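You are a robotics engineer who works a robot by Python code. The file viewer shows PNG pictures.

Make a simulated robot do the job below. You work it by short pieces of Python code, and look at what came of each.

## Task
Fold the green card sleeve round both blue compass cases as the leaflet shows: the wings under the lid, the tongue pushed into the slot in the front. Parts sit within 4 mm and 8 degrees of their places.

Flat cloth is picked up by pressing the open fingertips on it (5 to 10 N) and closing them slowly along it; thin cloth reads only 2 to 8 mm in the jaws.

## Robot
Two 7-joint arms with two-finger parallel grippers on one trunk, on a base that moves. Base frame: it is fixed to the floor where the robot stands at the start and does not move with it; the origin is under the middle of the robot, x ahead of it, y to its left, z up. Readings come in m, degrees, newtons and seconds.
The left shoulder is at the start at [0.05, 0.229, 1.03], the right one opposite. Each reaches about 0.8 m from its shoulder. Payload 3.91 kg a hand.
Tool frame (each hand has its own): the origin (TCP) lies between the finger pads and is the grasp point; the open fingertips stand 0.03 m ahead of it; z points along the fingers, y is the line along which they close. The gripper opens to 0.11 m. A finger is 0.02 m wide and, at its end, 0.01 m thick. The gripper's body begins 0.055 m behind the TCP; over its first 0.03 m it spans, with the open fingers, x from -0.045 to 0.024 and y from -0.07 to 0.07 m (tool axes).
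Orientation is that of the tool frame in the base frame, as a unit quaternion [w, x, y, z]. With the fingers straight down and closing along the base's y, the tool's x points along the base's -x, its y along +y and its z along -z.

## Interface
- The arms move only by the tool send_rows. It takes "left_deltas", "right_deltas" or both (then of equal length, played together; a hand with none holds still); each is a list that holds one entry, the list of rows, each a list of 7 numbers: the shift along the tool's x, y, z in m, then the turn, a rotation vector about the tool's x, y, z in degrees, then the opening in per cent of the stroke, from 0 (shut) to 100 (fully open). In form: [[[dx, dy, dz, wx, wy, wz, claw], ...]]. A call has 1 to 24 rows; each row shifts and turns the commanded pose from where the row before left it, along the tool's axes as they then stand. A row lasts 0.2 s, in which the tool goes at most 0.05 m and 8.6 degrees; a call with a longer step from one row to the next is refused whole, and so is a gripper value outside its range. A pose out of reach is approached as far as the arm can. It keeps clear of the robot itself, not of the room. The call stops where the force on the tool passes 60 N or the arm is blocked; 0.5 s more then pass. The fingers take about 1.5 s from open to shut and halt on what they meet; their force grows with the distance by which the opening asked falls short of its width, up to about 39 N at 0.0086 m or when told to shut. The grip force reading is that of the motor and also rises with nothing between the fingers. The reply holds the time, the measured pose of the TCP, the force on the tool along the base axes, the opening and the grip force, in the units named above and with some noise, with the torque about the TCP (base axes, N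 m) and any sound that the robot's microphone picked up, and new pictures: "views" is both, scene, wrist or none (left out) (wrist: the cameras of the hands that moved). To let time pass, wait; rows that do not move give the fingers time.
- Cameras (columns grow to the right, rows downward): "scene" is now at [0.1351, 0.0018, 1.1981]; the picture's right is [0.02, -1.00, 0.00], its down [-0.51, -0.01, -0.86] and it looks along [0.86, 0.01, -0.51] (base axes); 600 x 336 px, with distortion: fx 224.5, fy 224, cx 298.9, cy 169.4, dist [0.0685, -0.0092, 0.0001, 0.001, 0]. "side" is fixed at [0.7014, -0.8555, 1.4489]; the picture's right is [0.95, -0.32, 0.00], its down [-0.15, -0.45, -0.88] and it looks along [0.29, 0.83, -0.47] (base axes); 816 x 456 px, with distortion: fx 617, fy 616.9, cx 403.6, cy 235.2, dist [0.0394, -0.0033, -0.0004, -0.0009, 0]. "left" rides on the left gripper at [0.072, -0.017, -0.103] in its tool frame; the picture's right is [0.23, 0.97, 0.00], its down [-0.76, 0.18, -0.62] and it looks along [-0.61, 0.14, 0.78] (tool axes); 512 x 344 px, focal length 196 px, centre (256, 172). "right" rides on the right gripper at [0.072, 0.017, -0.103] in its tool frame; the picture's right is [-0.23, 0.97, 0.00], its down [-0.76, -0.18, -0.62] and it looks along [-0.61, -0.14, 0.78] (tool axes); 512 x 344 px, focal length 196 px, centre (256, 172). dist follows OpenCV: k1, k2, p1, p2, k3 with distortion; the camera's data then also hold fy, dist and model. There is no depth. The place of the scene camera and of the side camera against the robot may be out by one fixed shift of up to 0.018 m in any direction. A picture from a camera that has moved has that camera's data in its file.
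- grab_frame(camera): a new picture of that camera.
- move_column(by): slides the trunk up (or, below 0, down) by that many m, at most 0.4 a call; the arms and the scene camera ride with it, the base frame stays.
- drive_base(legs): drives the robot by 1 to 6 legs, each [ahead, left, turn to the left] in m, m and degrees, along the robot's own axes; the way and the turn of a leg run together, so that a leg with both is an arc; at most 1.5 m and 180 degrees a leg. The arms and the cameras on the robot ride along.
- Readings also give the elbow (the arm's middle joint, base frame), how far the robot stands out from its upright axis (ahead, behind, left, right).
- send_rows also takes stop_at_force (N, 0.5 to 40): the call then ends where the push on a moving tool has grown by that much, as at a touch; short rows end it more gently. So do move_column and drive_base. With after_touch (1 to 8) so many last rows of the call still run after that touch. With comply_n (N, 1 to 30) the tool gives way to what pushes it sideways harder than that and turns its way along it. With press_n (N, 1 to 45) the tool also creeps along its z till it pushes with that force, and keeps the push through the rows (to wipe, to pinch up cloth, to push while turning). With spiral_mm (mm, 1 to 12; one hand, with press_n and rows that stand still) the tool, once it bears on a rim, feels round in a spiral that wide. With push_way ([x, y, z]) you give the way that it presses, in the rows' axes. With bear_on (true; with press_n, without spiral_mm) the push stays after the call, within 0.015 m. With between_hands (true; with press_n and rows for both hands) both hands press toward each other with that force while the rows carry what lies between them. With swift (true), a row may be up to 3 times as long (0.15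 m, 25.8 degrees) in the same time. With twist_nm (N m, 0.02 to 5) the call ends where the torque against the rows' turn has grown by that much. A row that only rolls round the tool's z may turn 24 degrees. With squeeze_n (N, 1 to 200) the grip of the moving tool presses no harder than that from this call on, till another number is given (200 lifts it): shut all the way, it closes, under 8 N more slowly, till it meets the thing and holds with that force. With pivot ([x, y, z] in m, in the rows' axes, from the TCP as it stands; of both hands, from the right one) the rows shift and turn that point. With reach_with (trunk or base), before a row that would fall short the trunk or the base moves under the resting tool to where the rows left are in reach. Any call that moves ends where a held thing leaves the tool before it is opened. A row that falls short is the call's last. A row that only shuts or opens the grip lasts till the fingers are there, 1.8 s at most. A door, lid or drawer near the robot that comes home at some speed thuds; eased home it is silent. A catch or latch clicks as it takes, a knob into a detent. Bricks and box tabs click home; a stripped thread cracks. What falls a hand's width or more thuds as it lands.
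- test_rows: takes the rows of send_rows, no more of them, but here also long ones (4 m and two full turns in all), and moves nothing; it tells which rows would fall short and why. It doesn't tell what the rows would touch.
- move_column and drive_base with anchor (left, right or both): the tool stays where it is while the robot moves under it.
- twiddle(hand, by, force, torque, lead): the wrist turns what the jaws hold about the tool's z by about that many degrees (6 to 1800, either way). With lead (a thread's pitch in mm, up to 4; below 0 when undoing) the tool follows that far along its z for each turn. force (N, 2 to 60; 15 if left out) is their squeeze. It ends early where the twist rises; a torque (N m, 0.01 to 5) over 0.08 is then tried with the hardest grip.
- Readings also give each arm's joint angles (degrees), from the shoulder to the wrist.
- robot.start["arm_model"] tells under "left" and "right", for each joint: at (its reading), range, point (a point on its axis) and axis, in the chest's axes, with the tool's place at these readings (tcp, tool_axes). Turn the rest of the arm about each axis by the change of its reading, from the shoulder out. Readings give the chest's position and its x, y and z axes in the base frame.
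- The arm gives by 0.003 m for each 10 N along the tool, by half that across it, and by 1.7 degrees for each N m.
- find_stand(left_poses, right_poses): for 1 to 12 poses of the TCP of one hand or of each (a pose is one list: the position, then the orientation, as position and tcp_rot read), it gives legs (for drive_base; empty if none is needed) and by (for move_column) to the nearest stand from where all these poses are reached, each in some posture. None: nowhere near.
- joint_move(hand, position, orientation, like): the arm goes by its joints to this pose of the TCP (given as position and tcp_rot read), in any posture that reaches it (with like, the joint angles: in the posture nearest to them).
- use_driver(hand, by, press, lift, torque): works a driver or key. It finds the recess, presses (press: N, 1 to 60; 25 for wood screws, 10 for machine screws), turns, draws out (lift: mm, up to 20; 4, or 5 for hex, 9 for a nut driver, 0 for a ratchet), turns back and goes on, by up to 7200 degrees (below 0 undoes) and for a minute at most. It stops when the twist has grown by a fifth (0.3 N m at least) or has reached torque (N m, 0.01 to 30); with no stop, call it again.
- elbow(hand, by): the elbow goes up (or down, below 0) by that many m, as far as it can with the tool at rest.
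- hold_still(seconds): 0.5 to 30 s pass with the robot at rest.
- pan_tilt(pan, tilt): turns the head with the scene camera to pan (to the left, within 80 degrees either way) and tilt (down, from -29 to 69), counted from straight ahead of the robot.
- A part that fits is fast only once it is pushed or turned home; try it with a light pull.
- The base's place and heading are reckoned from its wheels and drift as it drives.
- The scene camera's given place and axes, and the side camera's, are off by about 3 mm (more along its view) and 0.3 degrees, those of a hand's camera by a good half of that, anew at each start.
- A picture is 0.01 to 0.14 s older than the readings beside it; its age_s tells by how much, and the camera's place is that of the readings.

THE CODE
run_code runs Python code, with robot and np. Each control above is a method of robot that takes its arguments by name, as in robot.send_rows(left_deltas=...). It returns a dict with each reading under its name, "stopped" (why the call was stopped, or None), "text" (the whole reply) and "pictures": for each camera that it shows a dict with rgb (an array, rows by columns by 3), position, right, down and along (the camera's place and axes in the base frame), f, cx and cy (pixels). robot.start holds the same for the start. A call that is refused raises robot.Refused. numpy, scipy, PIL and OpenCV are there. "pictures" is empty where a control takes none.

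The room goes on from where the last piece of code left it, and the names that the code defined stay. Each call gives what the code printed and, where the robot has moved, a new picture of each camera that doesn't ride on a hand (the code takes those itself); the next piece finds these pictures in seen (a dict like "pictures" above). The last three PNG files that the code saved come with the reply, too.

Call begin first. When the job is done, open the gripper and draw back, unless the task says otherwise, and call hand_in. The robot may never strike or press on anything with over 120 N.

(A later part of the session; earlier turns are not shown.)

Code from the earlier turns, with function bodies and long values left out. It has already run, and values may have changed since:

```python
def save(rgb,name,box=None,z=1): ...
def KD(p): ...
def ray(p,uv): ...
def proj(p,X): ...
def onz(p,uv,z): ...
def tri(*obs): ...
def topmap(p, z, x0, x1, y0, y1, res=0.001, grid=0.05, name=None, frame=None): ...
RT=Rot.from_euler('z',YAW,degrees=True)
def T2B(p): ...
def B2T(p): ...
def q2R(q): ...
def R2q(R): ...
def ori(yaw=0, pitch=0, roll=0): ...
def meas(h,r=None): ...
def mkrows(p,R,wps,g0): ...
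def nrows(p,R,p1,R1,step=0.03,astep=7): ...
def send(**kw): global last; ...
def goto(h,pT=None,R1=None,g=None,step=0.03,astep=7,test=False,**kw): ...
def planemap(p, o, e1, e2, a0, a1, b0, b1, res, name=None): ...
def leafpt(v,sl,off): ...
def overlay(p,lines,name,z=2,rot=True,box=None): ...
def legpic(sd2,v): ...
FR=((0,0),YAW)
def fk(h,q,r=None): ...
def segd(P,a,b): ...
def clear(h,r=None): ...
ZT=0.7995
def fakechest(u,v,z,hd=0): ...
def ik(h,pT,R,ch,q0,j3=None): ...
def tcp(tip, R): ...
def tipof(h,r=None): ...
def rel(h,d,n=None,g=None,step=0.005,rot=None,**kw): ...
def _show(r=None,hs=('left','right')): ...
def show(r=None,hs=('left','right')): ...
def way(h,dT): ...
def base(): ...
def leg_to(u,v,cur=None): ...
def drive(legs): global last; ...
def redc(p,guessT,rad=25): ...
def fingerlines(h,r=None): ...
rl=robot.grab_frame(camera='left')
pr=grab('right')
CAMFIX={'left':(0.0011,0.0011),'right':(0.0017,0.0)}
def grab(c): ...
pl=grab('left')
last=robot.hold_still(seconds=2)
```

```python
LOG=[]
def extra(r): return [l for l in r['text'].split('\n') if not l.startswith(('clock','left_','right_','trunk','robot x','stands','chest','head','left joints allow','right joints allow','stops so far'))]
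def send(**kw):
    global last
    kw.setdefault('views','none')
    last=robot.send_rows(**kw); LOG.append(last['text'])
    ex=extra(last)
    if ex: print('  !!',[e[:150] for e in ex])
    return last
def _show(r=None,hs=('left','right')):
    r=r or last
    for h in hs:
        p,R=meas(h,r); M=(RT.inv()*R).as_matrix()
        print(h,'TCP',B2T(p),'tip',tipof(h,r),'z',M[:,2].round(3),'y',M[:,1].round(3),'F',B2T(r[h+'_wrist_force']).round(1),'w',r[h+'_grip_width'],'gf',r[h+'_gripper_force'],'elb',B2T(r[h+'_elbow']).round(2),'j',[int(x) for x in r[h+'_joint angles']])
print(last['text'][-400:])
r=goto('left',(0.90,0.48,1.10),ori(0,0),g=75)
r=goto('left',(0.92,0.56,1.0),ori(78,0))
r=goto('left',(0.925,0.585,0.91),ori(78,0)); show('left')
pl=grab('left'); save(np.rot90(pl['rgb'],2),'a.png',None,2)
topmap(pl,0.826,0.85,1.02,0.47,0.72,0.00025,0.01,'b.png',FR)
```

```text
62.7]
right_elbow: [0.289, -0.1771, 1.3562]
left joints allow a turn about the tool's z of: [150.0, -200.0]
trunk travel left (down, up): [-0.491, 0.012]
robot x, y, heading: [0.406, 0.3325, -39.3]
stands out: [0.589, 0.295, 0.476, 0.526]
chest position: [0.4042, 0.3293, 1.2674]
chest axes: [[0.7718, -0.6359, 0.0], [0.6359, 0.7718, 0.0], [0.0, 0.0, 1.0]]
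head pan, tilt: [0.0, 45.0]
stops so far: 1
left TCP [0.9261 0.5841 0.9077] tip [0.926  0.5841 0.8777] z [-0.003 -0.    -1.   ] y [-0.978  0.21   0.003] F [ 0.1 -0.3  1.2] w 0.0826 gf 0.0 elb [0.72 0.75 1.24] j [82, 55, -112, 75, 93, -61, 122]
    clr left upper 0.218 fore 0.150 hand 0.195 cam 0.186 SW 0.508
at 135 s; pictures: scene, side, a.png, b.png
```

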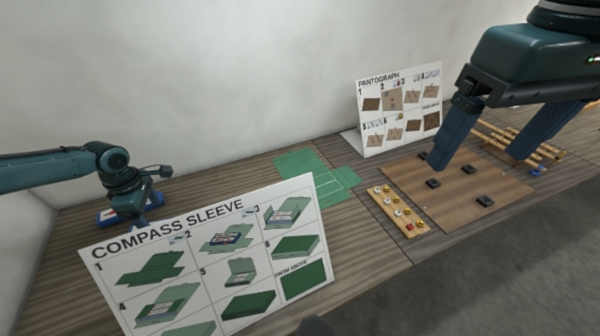

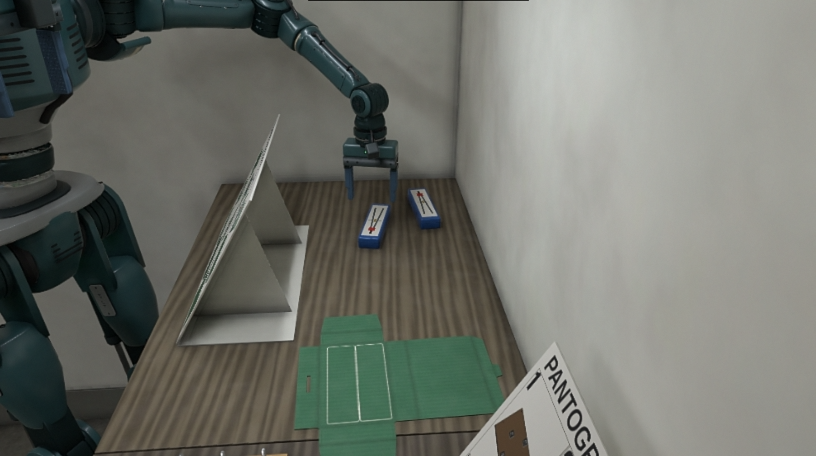

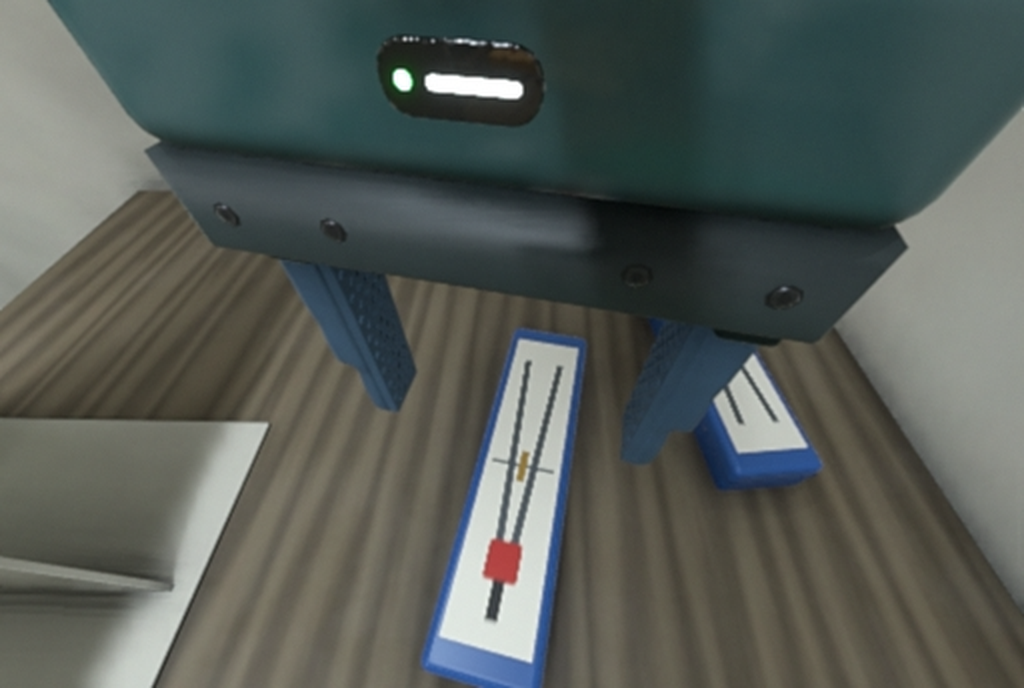

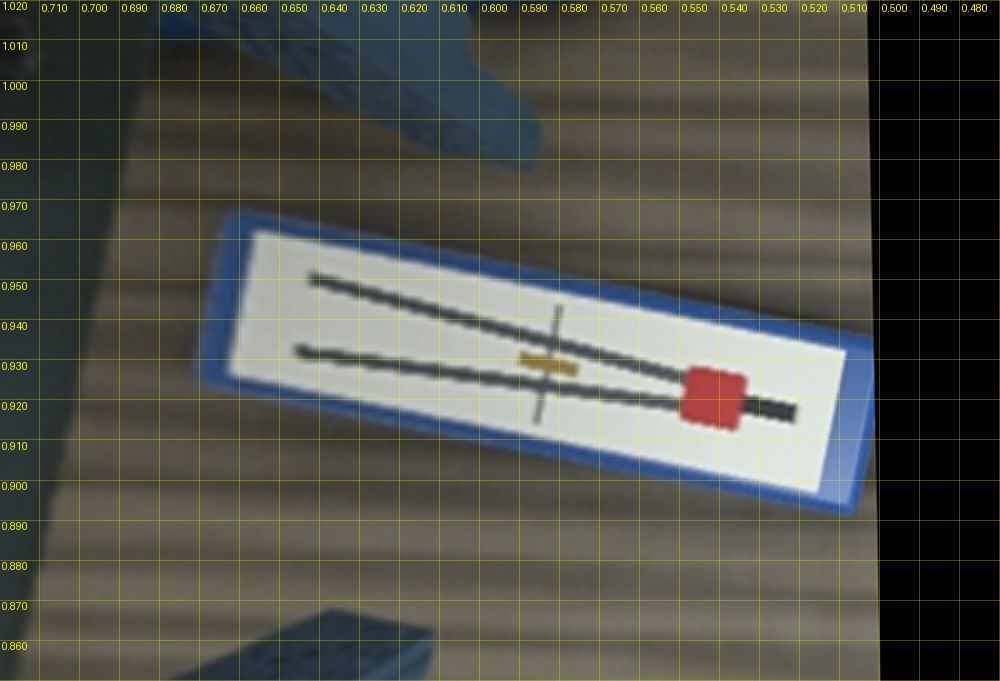

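```python
r=goto('left',(0.929,0.5857,0.87),ori(78.8,0),step=0.015)
r=goto('left',(0.929,0.5857,0.835),ori(78.8,0),step=0.005,stop_at_force=5); show('left')
r=rel('left',(0,0,0),n=3,g=0,squeeze_n=30); show('left')
last=robot.hold_still(seconds=2); show('left'); F0=B2T(last['left_wrist_force'])
r=rel('left',(0,0,0.015),step=0.003); last=robot.hold_still(seconds=2); show('left')
pl=grab('left'); save(np.rot90(pl['rgb'],2),'a.png',None,2)
```

```text
left TCP [0.9298 0.5834 0.8355] tip [0.9297 0.5834 0.8055] z [-0.001 -0.001 -1.   ] y [-0.98   0.198  0.001] F [-0.5  0.2  0.2] w 0.0826 gf 0.1 elb [0.73 0.72 1.2 ] j [74, 49, -114, 63, 97, -53, 117]
    clr left upper 0.171 fore 0.114 hand 0.189 cam 0.196 SW 0.539
left TCP [0.9295 0.583  0.8355] tip [0.9295 0.5833 0.8055] z [ 0.001  0.007 -1.   ] y [-0.98  0.2   0.  ] F [0.7 0.4 0.1] w 0.0453 gf 26.4 elb [0.73 0.72 1.2 ] j [75, 48, -115, 64, 97, -53, 118]
    clr left upper 0.171 fore 0.114 hand 0.188 cam 0.196 SW 0.539
left TCP [0.9296 0.5831 0.8355] tip [0.9296 0.5833 0.8055] z [ 0.001  0.007 -1.   ] y [-0.98  0.2   0.  ] F [-0.6 -0.2 -0.4] w 0.0453 gf 26.2 elb [0.73 0.72 1.2 ] j [75, 48, -115, 64, 97, -53, 118]
    clr left upper 0.171 fore 0.114 hand 0.188 cam 0.196 SW 0.539
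left TCP [0.9303 0.5843 0.8495] tip [0.9303 0.5845 0.8195] z [ 0.001  0.007 -1.   ] y [-0.98  0.2   0.  ] F [0.4 0.2 0.1] w 0.0453 gf 26.5 elb [0.73 0.73 1.21] j [76, 50, -114, 66, 96, -54, 119]
    clr left upper 0.181 fore 0.121 hand 0.193 cam 0.200 SW 0.533
at 145 s; pictures: scene, side, a.png
```

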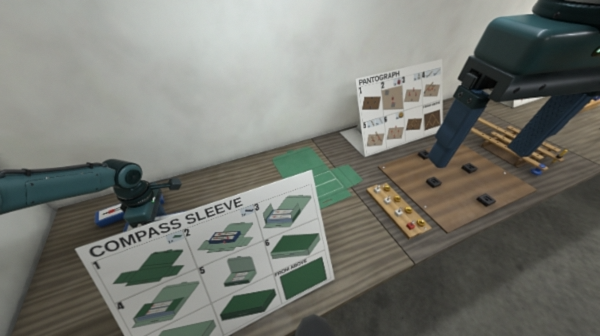

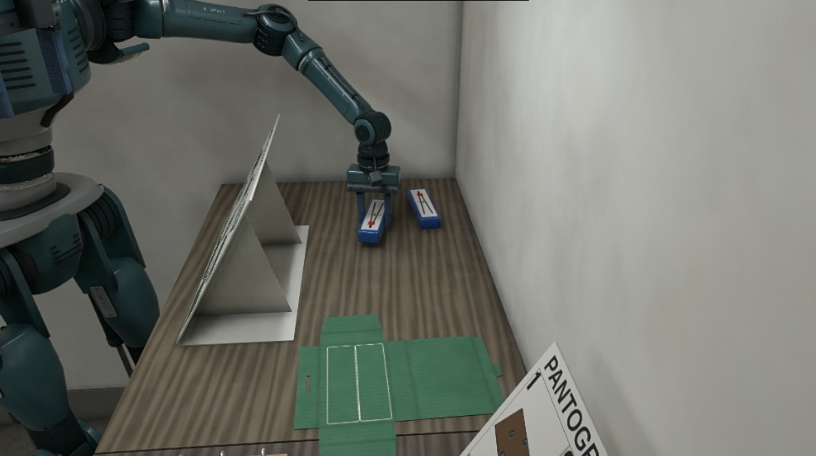

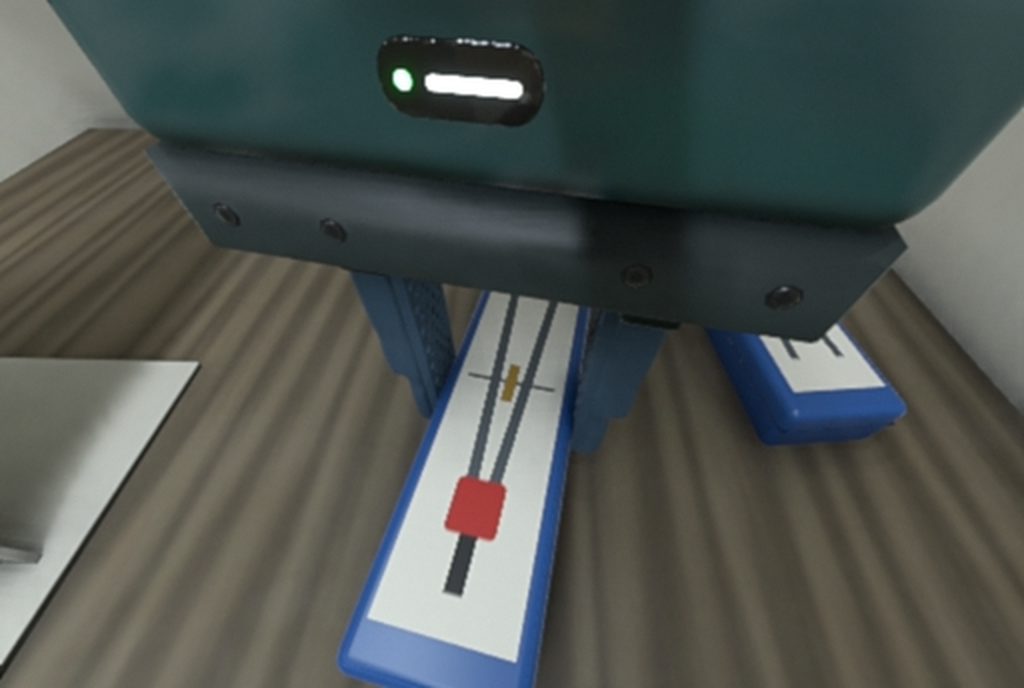

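```python
def held(h,wmin=0.04):
    ok=last[h+'_grip_width']>wmin and not last['stopped']
    if not ok: raise RuntimeError('lost or stopped: '+str(last['stopped']))
r=rel('left',(0,0,0.045),step=0.004); held('left')
r=goto('left',(0.925,0.56,0.90),ori(78.8,0),step=0.006); held('left')
r=goto('left',(0.925,0.56,0.90),ori(0,0),astep=4); held('left'); show('left')
r=goto('left',(0.925,0.56,0.90),ori(-88.3,0),astep=4); held('left'); show('left')
pl=grab('left'); save(np.rot90(pl['rgb'],2),'a.png',None,2)
```

```text
left TCP [0.9256 0.5593 0.9003] tip [0.9257 0.5592 0.8703] z [ 0.004 -0.001 -1.   ] y [ 0.006  1.    -0.001] F [ 0.5  0.4 -2. ] w 0.0453 gf 25.9 elb [0.73 0.74 1.24] j [81, 52, -112, 73, 93, -60, 46]
    clr left upper 0.207 fore 0.143 hand 0.193 cam 0.134 SW 0.513
left TCP [0.9256 0.5628 0.8997] tip [0.9255 0.5627 0.8697] z [-0.004 -0.002 -1.   ] y [ 0.999  0.037 -0.004] F [-0.1  0.6 -0.9] w 0.0453 gf 27.0 elb [0.73 0.74 1.24] j [80, 52, -111, 73, 93, -61, -42]
    clr left upper 0.204 fore 0.143 hand 0.196 cam 0.200 SW 0.514
at 160 s; pictures: scene, side, a.png
```

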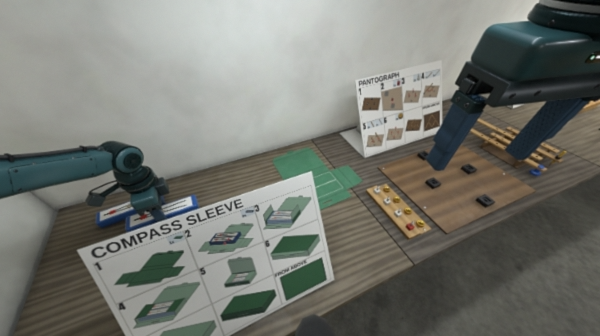

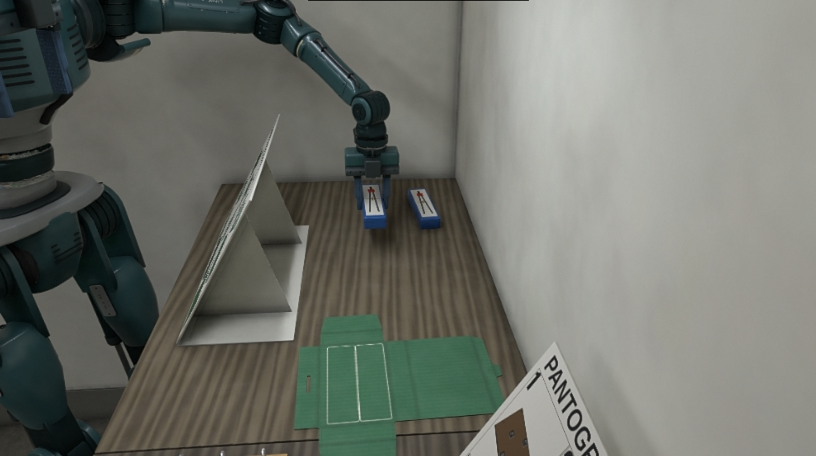

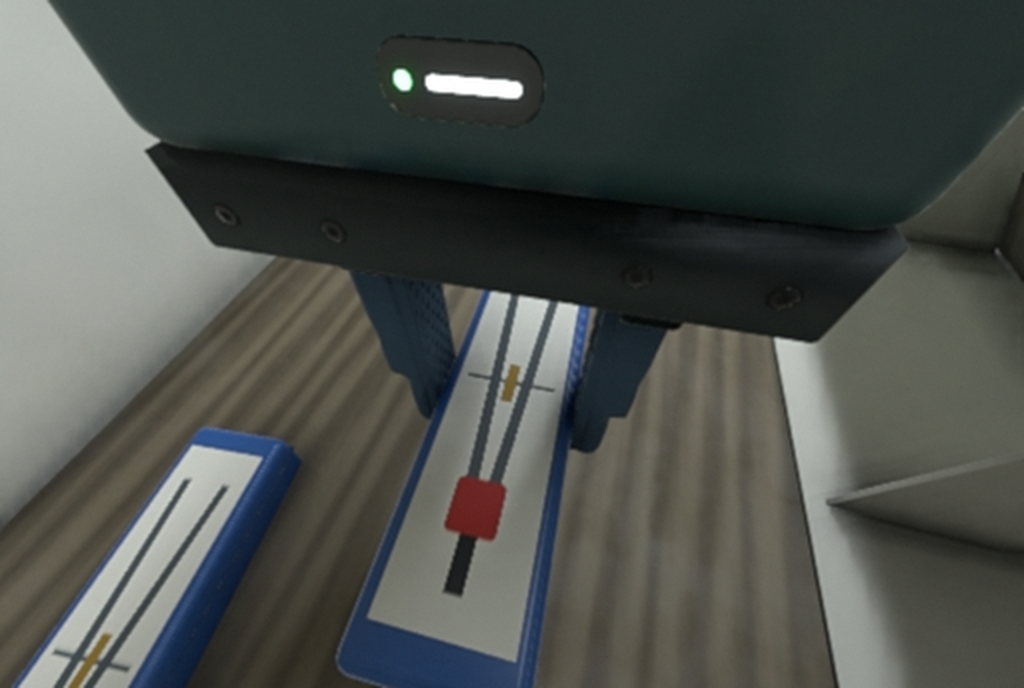

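```python
r=rel('left',(0,0,0.015),step=0.004); held('left')
u0,v0,h0=base()
drive([leg_to(u0-0.005,v0-0.24)]); held('left'); show('left')
drive([leg_to(u0-0.01,v0-0.475)]); held('left'); show('left')
pl=grab('left'); save(np.rot90(pl['rgb'],2),'a.png',None,2)
topmap(pl,0.801,0.77,1.0,-0.05,0.3,0.0003,0.01,'b.png',FR)
```

```text
base [  0.304    0.1796 -25.    ] chest [0.3019 0.1821 1.2734] None
left TCP [0.9188 0.3252 0.9148] tip [0.9186 0.3251 0.8848] z [-0.007 -0.002 -1.   ] y [ 0.999  0.041 -0.007] F [ 0.3 -0.4 -1.1] w 0.0453 gf 26.7 elb [0.72 0.5  1.24] j [82, 53, -110, 75, 92, -63, -41]
    clr left upper 0.183 fore 0.145 hand 0.189 cam 0.190 SW 0.508
base [  0.2961  -0.0502 -24.9   ] chest [ 0.2936 -0.0521  1.2742] None
left TCP [0.9123 0.0885 0.9146] tip [0.9121 0.0884 0.8846] z [-0.007 -0.002 -1.   ] y [ 0.999  0.038 -0.007] F [-0.3 -0.7 -0.5] w 0.0453 gf 27.2 elb [0.71 0.27 1.24] j [82, 53, -110, 75, 92, -63, -41]
    clr left upper 0.184 fore 0.142 hand 0.210 cam 0.187 SW 0.508
at 166 s; pictures: scene, side, a.png, b.png
```

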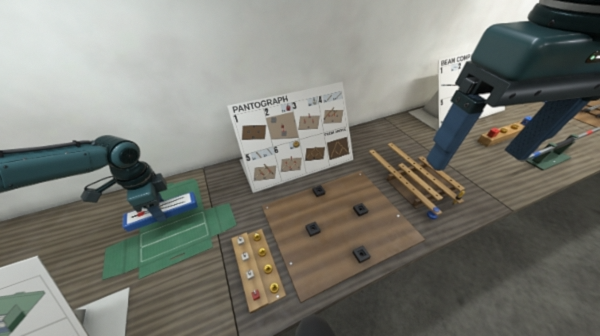

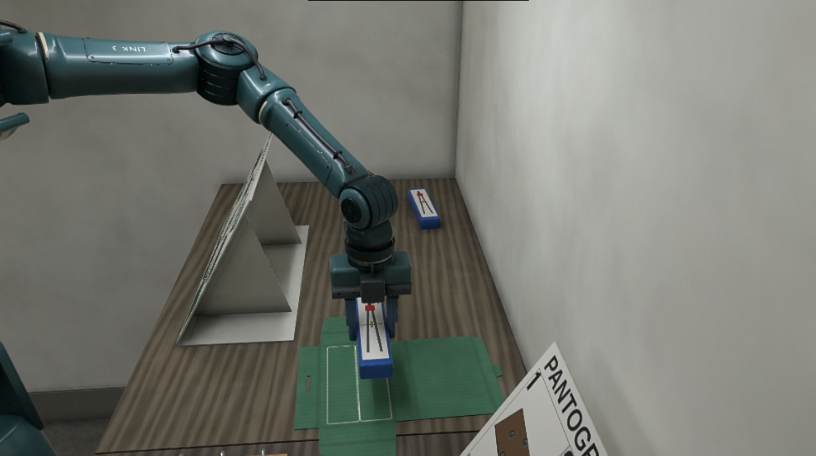

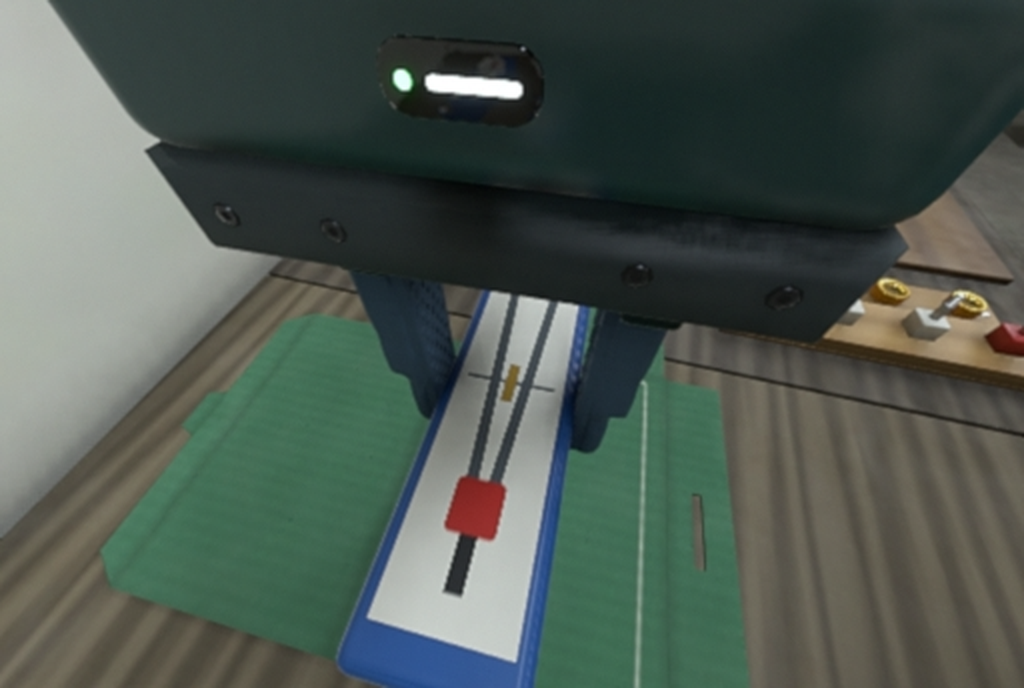

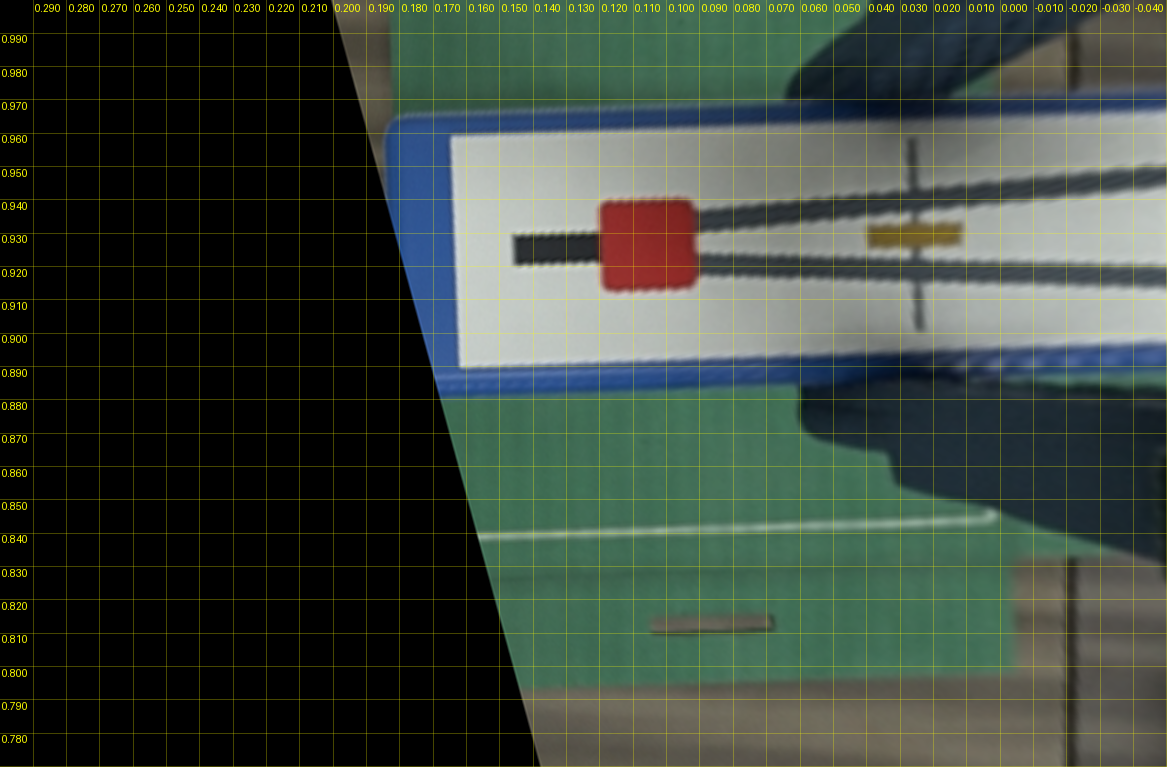

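```python
Rp=ori(-87.9,0)
r=goto('left',(0.912,0.091,0.87),Rp,step=0.006); held('left'); show('left')
r=goto('left',(0.912,0.091,0.843),Rp,step=0.004); held('left'); show('left')
pl=grab('left'); save(np.rot90(pl['rgb'],2),'a.png',None,2)
topmap(pl,0.801,0.78,1.0,0.0,0.22,0.0002,0.01,'b.png',FR)
```

```text
left TCP [0.9114 0.0895 0.8701] tip [0.9115 0.0896 0.8401] z [ 0.001  0.002 -1.   ] y [0.999 0.038 0.001] F [ 0.5 -0.3 -0.3] w 0.0453 gf 26.4 elb [0.72 0.25 1.22] j [76, 50, -110, 69, 92, -58, -42]
    clr left upper 0.159 fore 0.114 hand 0.209 cam 0.200 SW 0.523
left TCP [0.9111 0.0912 0.8434] tip [0.9111 0.0912 0.8134] z [ 0.001  0.002 -1.   ] y [0.999 0.038 0.001] F [-0.1 -1.1 -1.2] w 0.0453 gf 27.0 elb [0.72 0.25 1.2 ] j [72, 48, -109, 65, 92, -55, -44]
    clr left upper 0.144 fore 0.100 hand 0.211 cam 0.212 SW 0.535
at 170 s; pictures: scene, side, a.png, b.png
```

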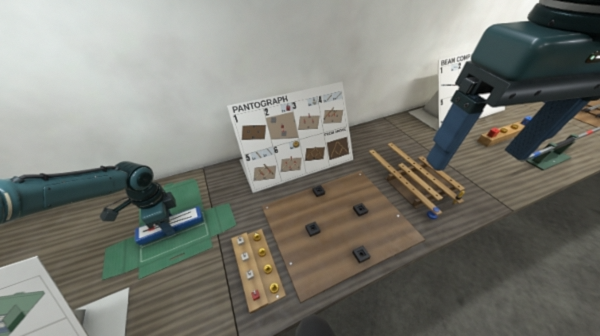

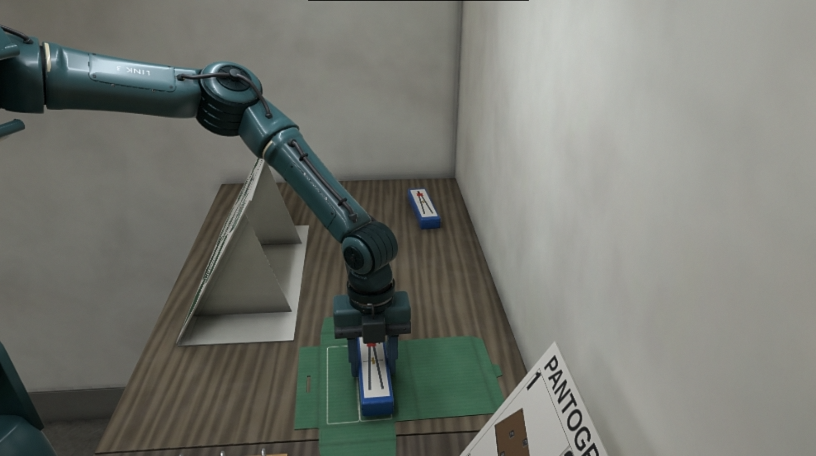

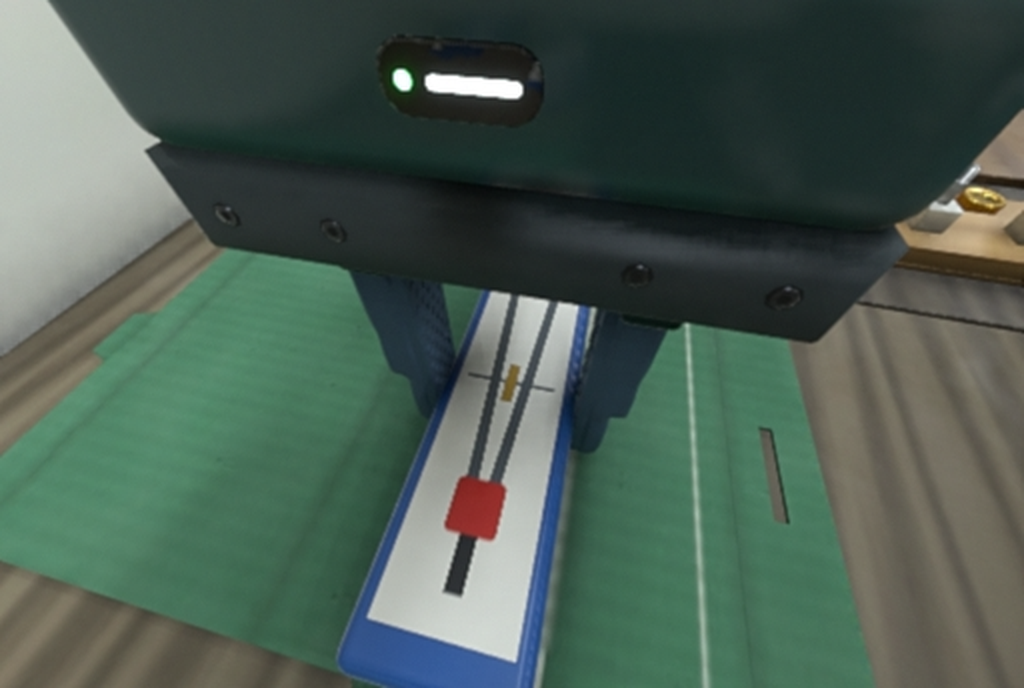

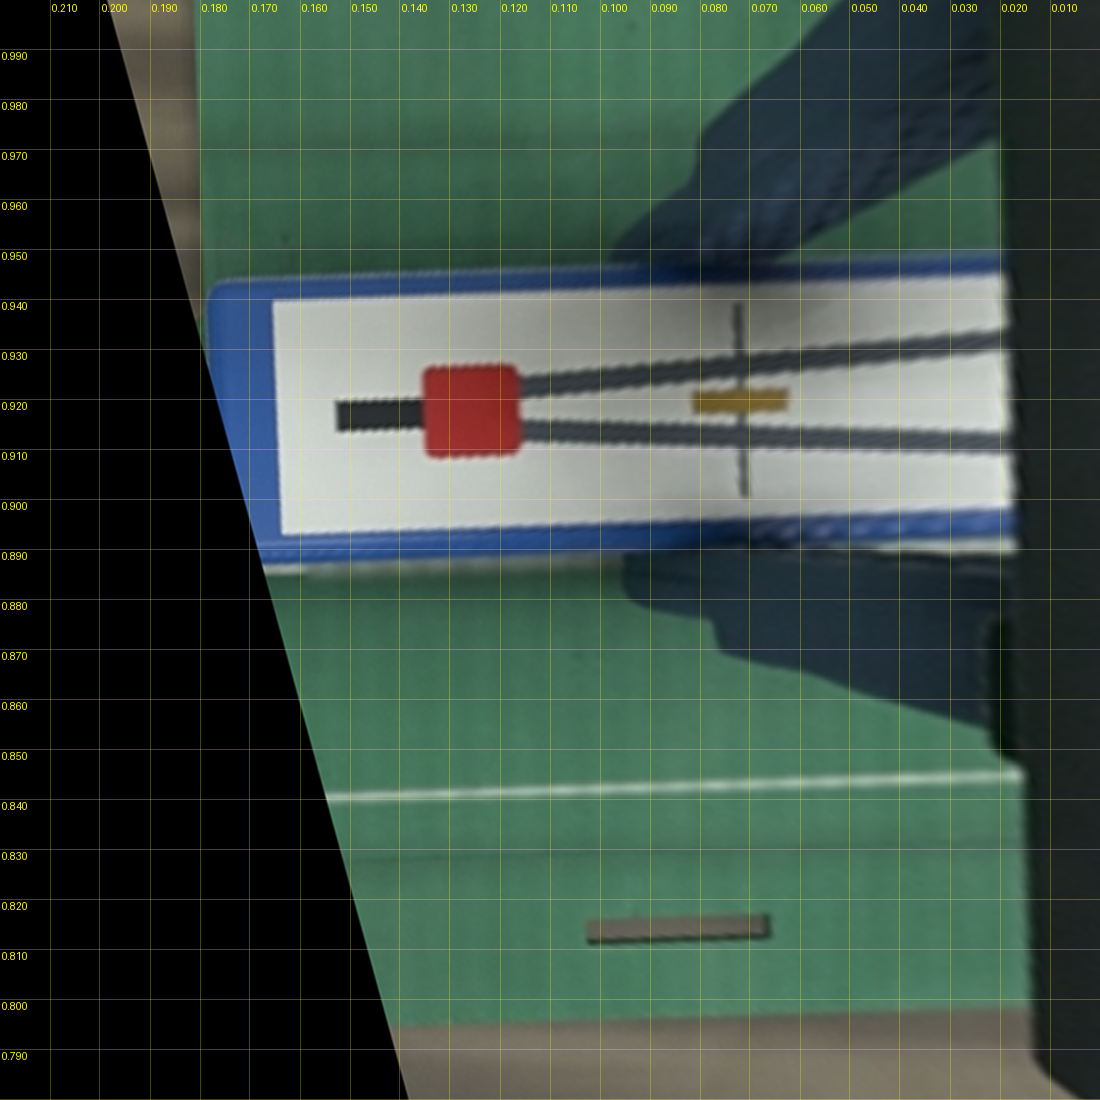

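```python
r=rel('left',(-0.0014,-0.003,0),n=3); show('left')
r=rel('left',(0,0,-0.012),step=0.001,stop_at_force=2.5); show('left')
r=rel('left',(0,0,0),n=3,g=60); show('left')
r=rel('left',(0,0,0.06),step=0.008)
r=goto('left',(0.89,0.115,0.92),Rp,g=100); show('left')
pl=grab('left'); save(np.rot90(pl['rgb'],2),'a.png',None,2)
topmap(pl,0.801,0.78,1.0,-0.04,0.22,0.00025,0.01,'b.png',FR)
save(grab('side')['rgb'],'c.png',(280,300,440,456),6)
```

```text
left TCP [0.9111 0.0879 0.8438] tip [0.9112 0.0879 0.8138] z [ 0.001  0.002 -1.   ] y [0.999 0.037 0.001] F [ 0.4  0.6 -0.7] w 0.0453 gf 26.9 elb [0.71 0.25 1.21] j [72, 48, -109, 65, 92, -55, -44]
    clr left upper 0.143 fore 0.099 hand 0.211 cam 0.212 SW 0.534
  !! ["stopped in row 7 (left hand): the force on the tool changed by as much as was asked; the commanded pose now lies on the row's line, as far along as th"]
left TCP [0.9109 0.0871 0.8384] tip [0.911  0.0871 0.8084] z [ 0.002 -0.001 -1.   ] y [0.999 0.038 0.002] F [-0.2 -0.8 -0.9] w 0.0453 gf 26.1 elb [0.72 0.24 1.2 ] j [72, 47, -109, 64, 92, -55, -44]
    clr left upper 0.140 fore 0.097 hand 0.212 cam 0.215 SW 0.536
left TCP [0.911  0.088  0.8383] tip [0.911  0.088  0.8083] z [ 0.002 -0.001 -1.   ] y [0.999 0.038 0.002] F [-0.5  0.3  0. ] w 0.0662 gf 0.2 elb [0.72 0.24 1.2 ] j [72, 47, -109, 64, 92, -55, -44]
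    clr left upper 0.140 fore 0.097 hand 0.212 cam 0.215 SW 0.537
left TCP [0.8903 0.1151 0.9218] tip [0.8904 0.1151 0.8918] z [ 0.001  0.002 -1.   ] y [1.    0.028 0.001] F [-1.2 -0.2  0.6] w 0.1099 gf 0.0 elb [0.69 0.3  1.24] j [81, 60, -107, 83, 88, -64, -40]
    clr left upper 0.186 fore 0.132 hand 0.179 cam 0.161 SW 0.483
at 177 s; pictures: scene, side, a.png, b.png, c.png
```

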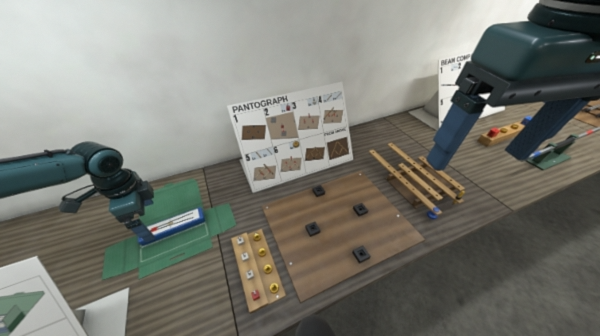

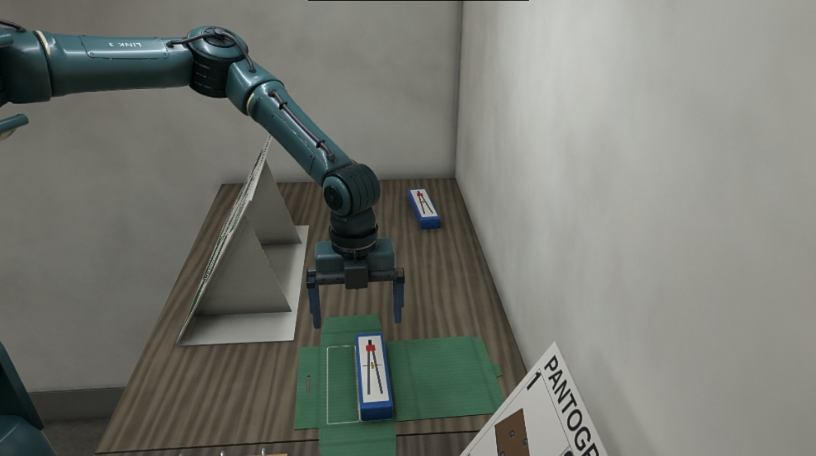

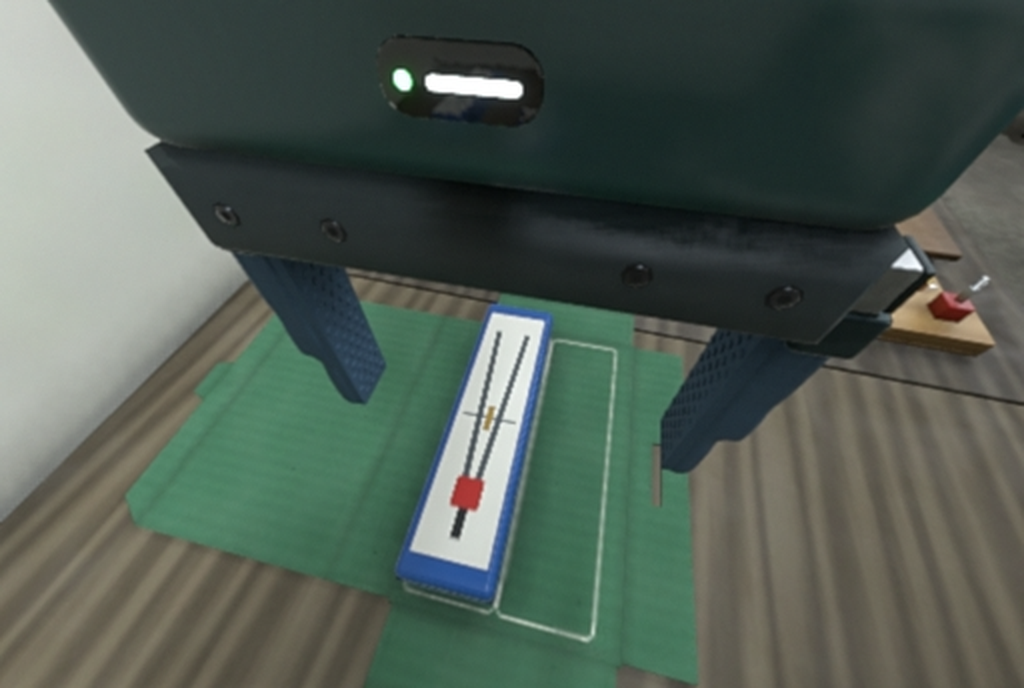

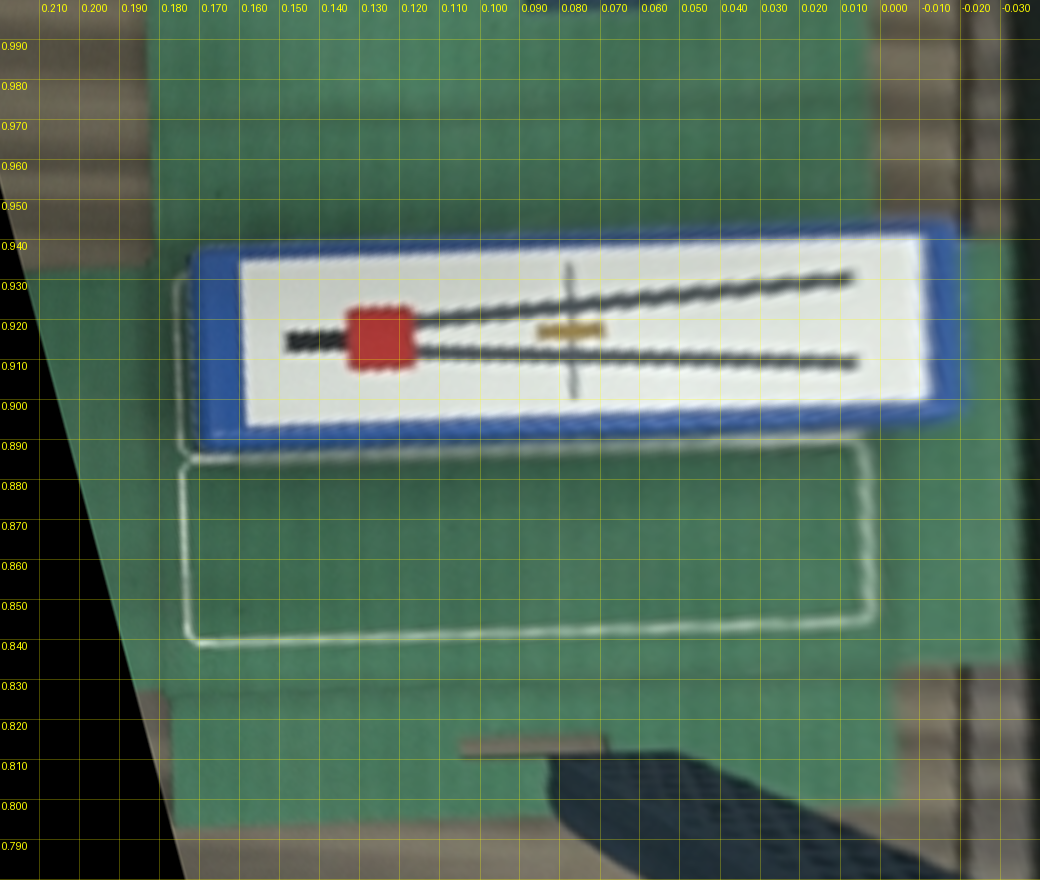

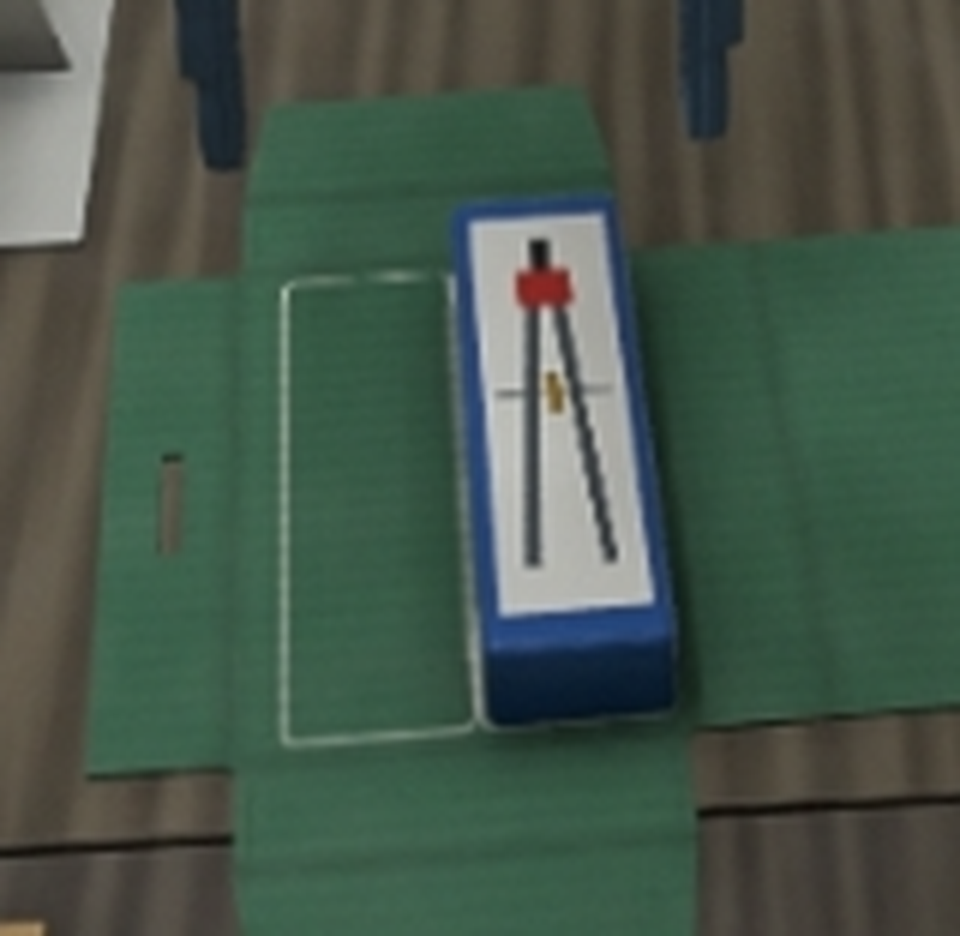

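```python
r=goto('left',(0.92,0.10,0.96),ori(-85,0)); show('left')
drive([leg_to(0.305,0.18)])
drive([leg_to(0.308,0.42)]); show('left')
r=goto('left',(0.99,0.655,0.93),ori(-85,15)); show('left')
pl=grab('left'); save(np.rot90(pl['rgb'],2),'a.png',None,2)
topmap(pl,0.827,0.95,1.13,0.55,0.80,0.00025,0.01,'b.png',FR)
ch=last
for pit in (10,15,20,25): print(pit,ik('left',(1.045,0.655,0.84),ori(-85,pit),ch,last['left_joint angles']))
```

```text
left TCP [0.9205 0.0981 0.9608] tip [0.9205 0.0981 0.9308] z [ 0.  0. -1.] y [0.996 0.089 0.   ] F [-0.  -0.3  0.2] w 0.1099 gf 0.0 elb [0.71 0.28 1.26] j [86, 57, -107, 77, 92, -69, -39]
    clr left upper 0.198 fore 0.166 hand 0.212 cam 0.185 SW 0.501
base [  0.3039   0.1749 -25.7   ] chest [0.3028 0.1759 1.2716] None
base [  0.3051   0.4239 -25.5   ] chest [0.3047 0.4197 1.272 ] None
left TCP [0.9327 0.562  0.9598] tip [0.9327 0.562  0.9298] z [ 0.  0. -1.] y [0.997 0.075 0.   ] F [ 0.3 -0.3  1.3] w 0.1099 gf 0.1 elb [0.72 0.75 1.25] j [86, 57, -107, 77, 92, -69, -39]
    clr left upper 0.228 fore 0.176 hand 0.203 cam 0.196 SW 0.501
left TCP [0.989  0.6543 0.9293] tip [0.9968 0.6544 0.9003] z [ 0.259  0.002 -0.966] y [0.962 0.085 0.258] F [-0.7  0.7  0.9] w 0.1099 gf 0.0 elb [0.7  0.79 1.24] j [79, 64, -105, 71, 84, -52, -47]
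    clr left upper 0.235 fore 0.172 hand 0.218 cam 0.247 SW 0.519
10 {'q': array([  64.,   32., -106.,    8.,  117.,  -54.,  -87.]), 'err': 0.0025, 'E': array([0.733, 0.63 , 1.147]), 'up': 0.089, 'fore': 0.083, 'SW': 0.611}
15 {'q': array([  66.,   41., -106.,   28.,  107.,  -45.,  -74.]), 'err': 0.0, 'E': array([0.733, 0.678, 1.167]), 'up': 0.12, 'fore': 0.106, 'SW': 0.602}
20 {'q': array([  67.,   46., -106.,   38.,   99.,  -38.,  -64.]), 'err': 0.0, 'E': array([0.728, 0.703, 1.175]), 'up': 0.138, 'fore': 0.116, 'SW': 0.59}
25 {'q': array([  66.,   49., -106.,   45.,   89.,  -33.,  -54.]), 'err': 0.0, 'E': array([0.723, 0.719, 1.179]), 'up': 0.151, 'fore': 0.119, 'SW': 0.579}
at 184 s; pictures: scene, side, a.png, b.png
```

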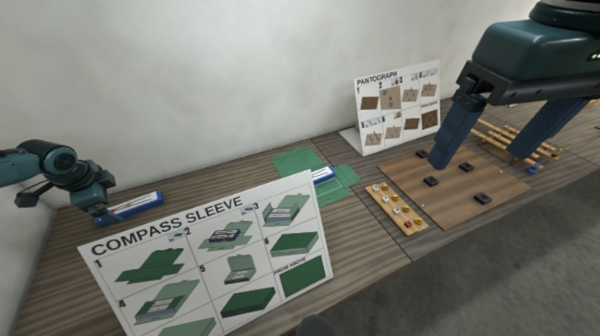

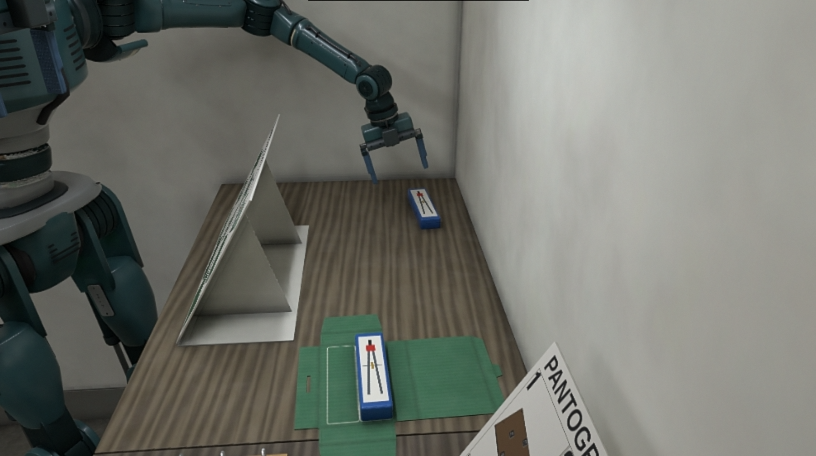

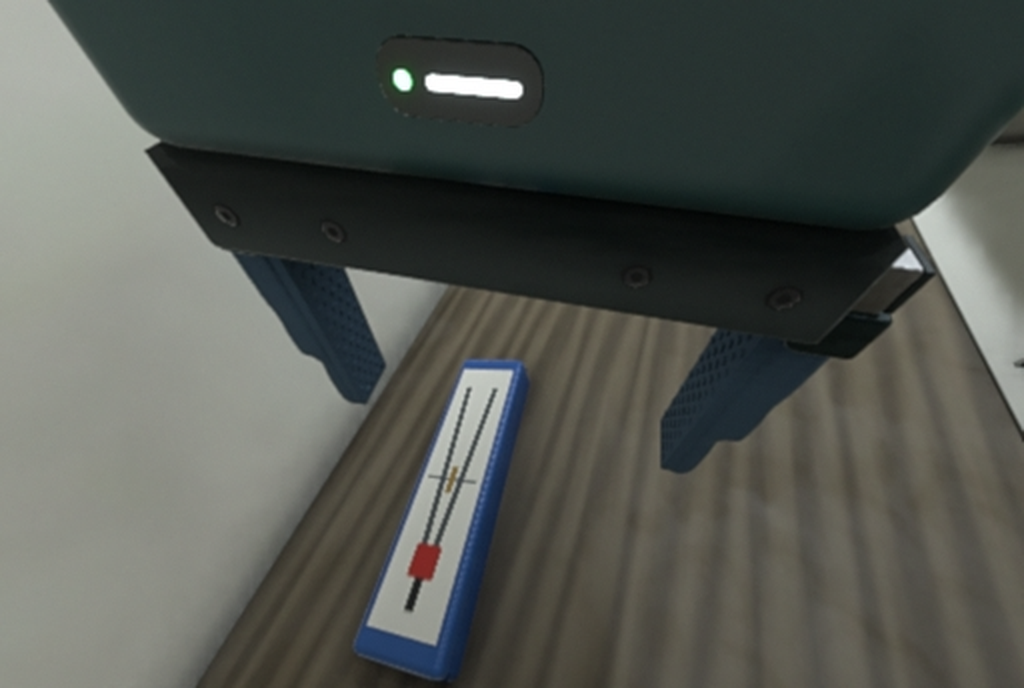

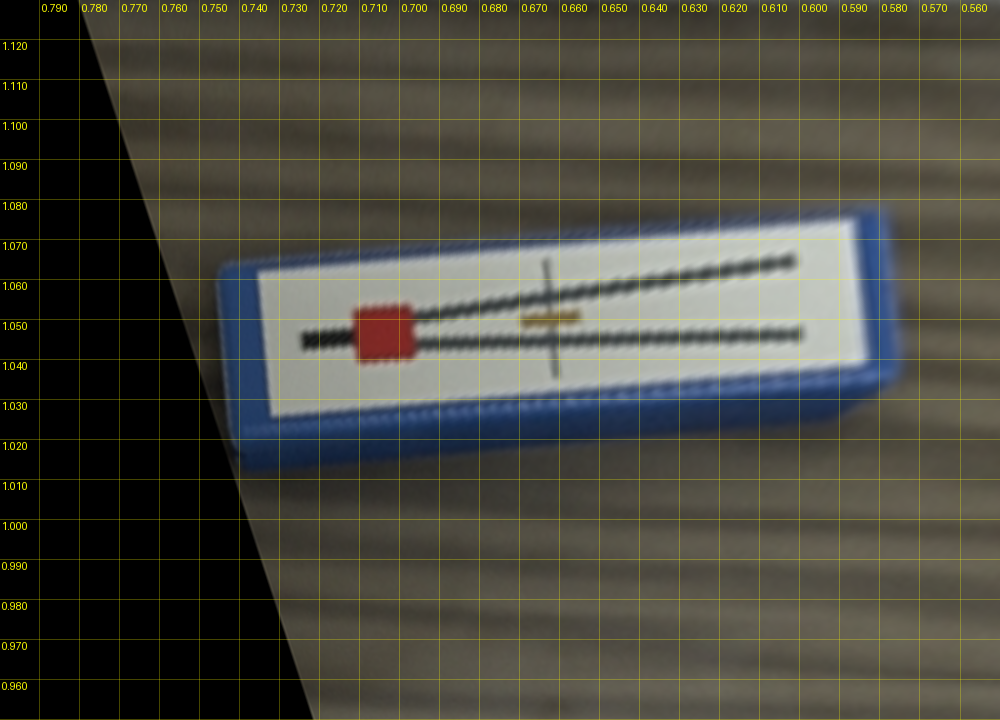

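```python
Rh=ori(-85,18)
r=goto('left',tcp((1.053,0.655,0.87),Rh),Rh,g=0,step=0.015); show('left')
r=goto('left',tcp((1.055,0.657,0.84),Rh),Rh,step=0.006); show('left')
r=rel('left',(0,0,-0.018),step=0.001,stop_at_force=2.5); show('left')
r=rel('left',(0,0,0),n=3,press_n=5,push_way=way('left',(0,0,-1))); show('left')
r=rel('left',(-0.05,-0.025,0),n=16,press_n=5,push_way=way('left',(0,0,-1))); show('left')
pl=grab('left'); save(np.rot90(pl['rgb'],2),'a.png',None,2)
```

```text
left TCP [1.0453 0.6552 0.8984] tip [1.0546 0.655  0.8699] z [ 0.312 -0.006 -0.95 ] y [0.946 0.091 0.31 ] F [ 0.7 -0.6  0.1] w 0.0674 gf 0.0 elb [0.72 0.73 1.21] j [74, 52, -104, 48, 93, -46, -59]
    clr left upper 0.184 fore 0.156 hand 0.256 cam 0.300 SW 0.572
left TCP [1.0452 0.6578 0.8702] tip [1.0544 0.6578 0.8417] z [ 0.308  0.001 -0.952] y [0.948 0.09  0.306] F [0.4 0.8 1.4] w 0.0107 gf 0.2 elb [0.73 0.72 1.19] j [69, 49, -103, 42, 95, -44, -63]
    clr left upper 0.158 fore 0.135 hand 0.256 cam 0.308 SW 0.584
  !! ["stopped in row 16 (left hand): the force on the tool changed by as much as was asked; the commanded pose now lies on the row's line, as far along as t"]
left TCP [1.046  0.6583 0.8587] tip [1.0552 0.6583 0.8302] z [ 0.308  0.001 -0.952] y [0.948 0.09  0.306] F [-0.8  0.5  1.7] w 0.0 gf 24.5 elb [0.73 0.71 1.18] j [67, 47, -101, 38, 96, -43, -65]
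    clr left upper 0.147 fore 0.126 hand 0.258 cam 0.312 SW 0.589
left TCP [1.044  0.6581 0.8582] tip [1.0533 0.6581 0.8297] z [ 0.31   0.002 -0.951] y [0.947 0.093 0.309] F [-1.7 -0.7  5.8] w 0.0 gf 24.8 elb [0.73 0.71 1.18] j [67, 47, -101, 38, 96, -43, -65]
    clr left upper 0.145 fore 0.124 hand 0.258 cam 0.310 SW 0.589
left TCP [0.9956 0.6328 0.859 ] tip [1.0049 0.6328 0.8305] z [ 0.31   0.002 -0.951] y [0.947 0.09  0.309] F [0.4 0.7 4.8] w 0.0 gf 25.0 elb [0.72 0.75 1.21] j [71, 55, -107, 62, 81, -41, -42]
    clr left upper 0.188 fore 0.128 hand 0.207 cam 0.260 SW 0.542
at 195 s; pictures: scene, side, a.png
```

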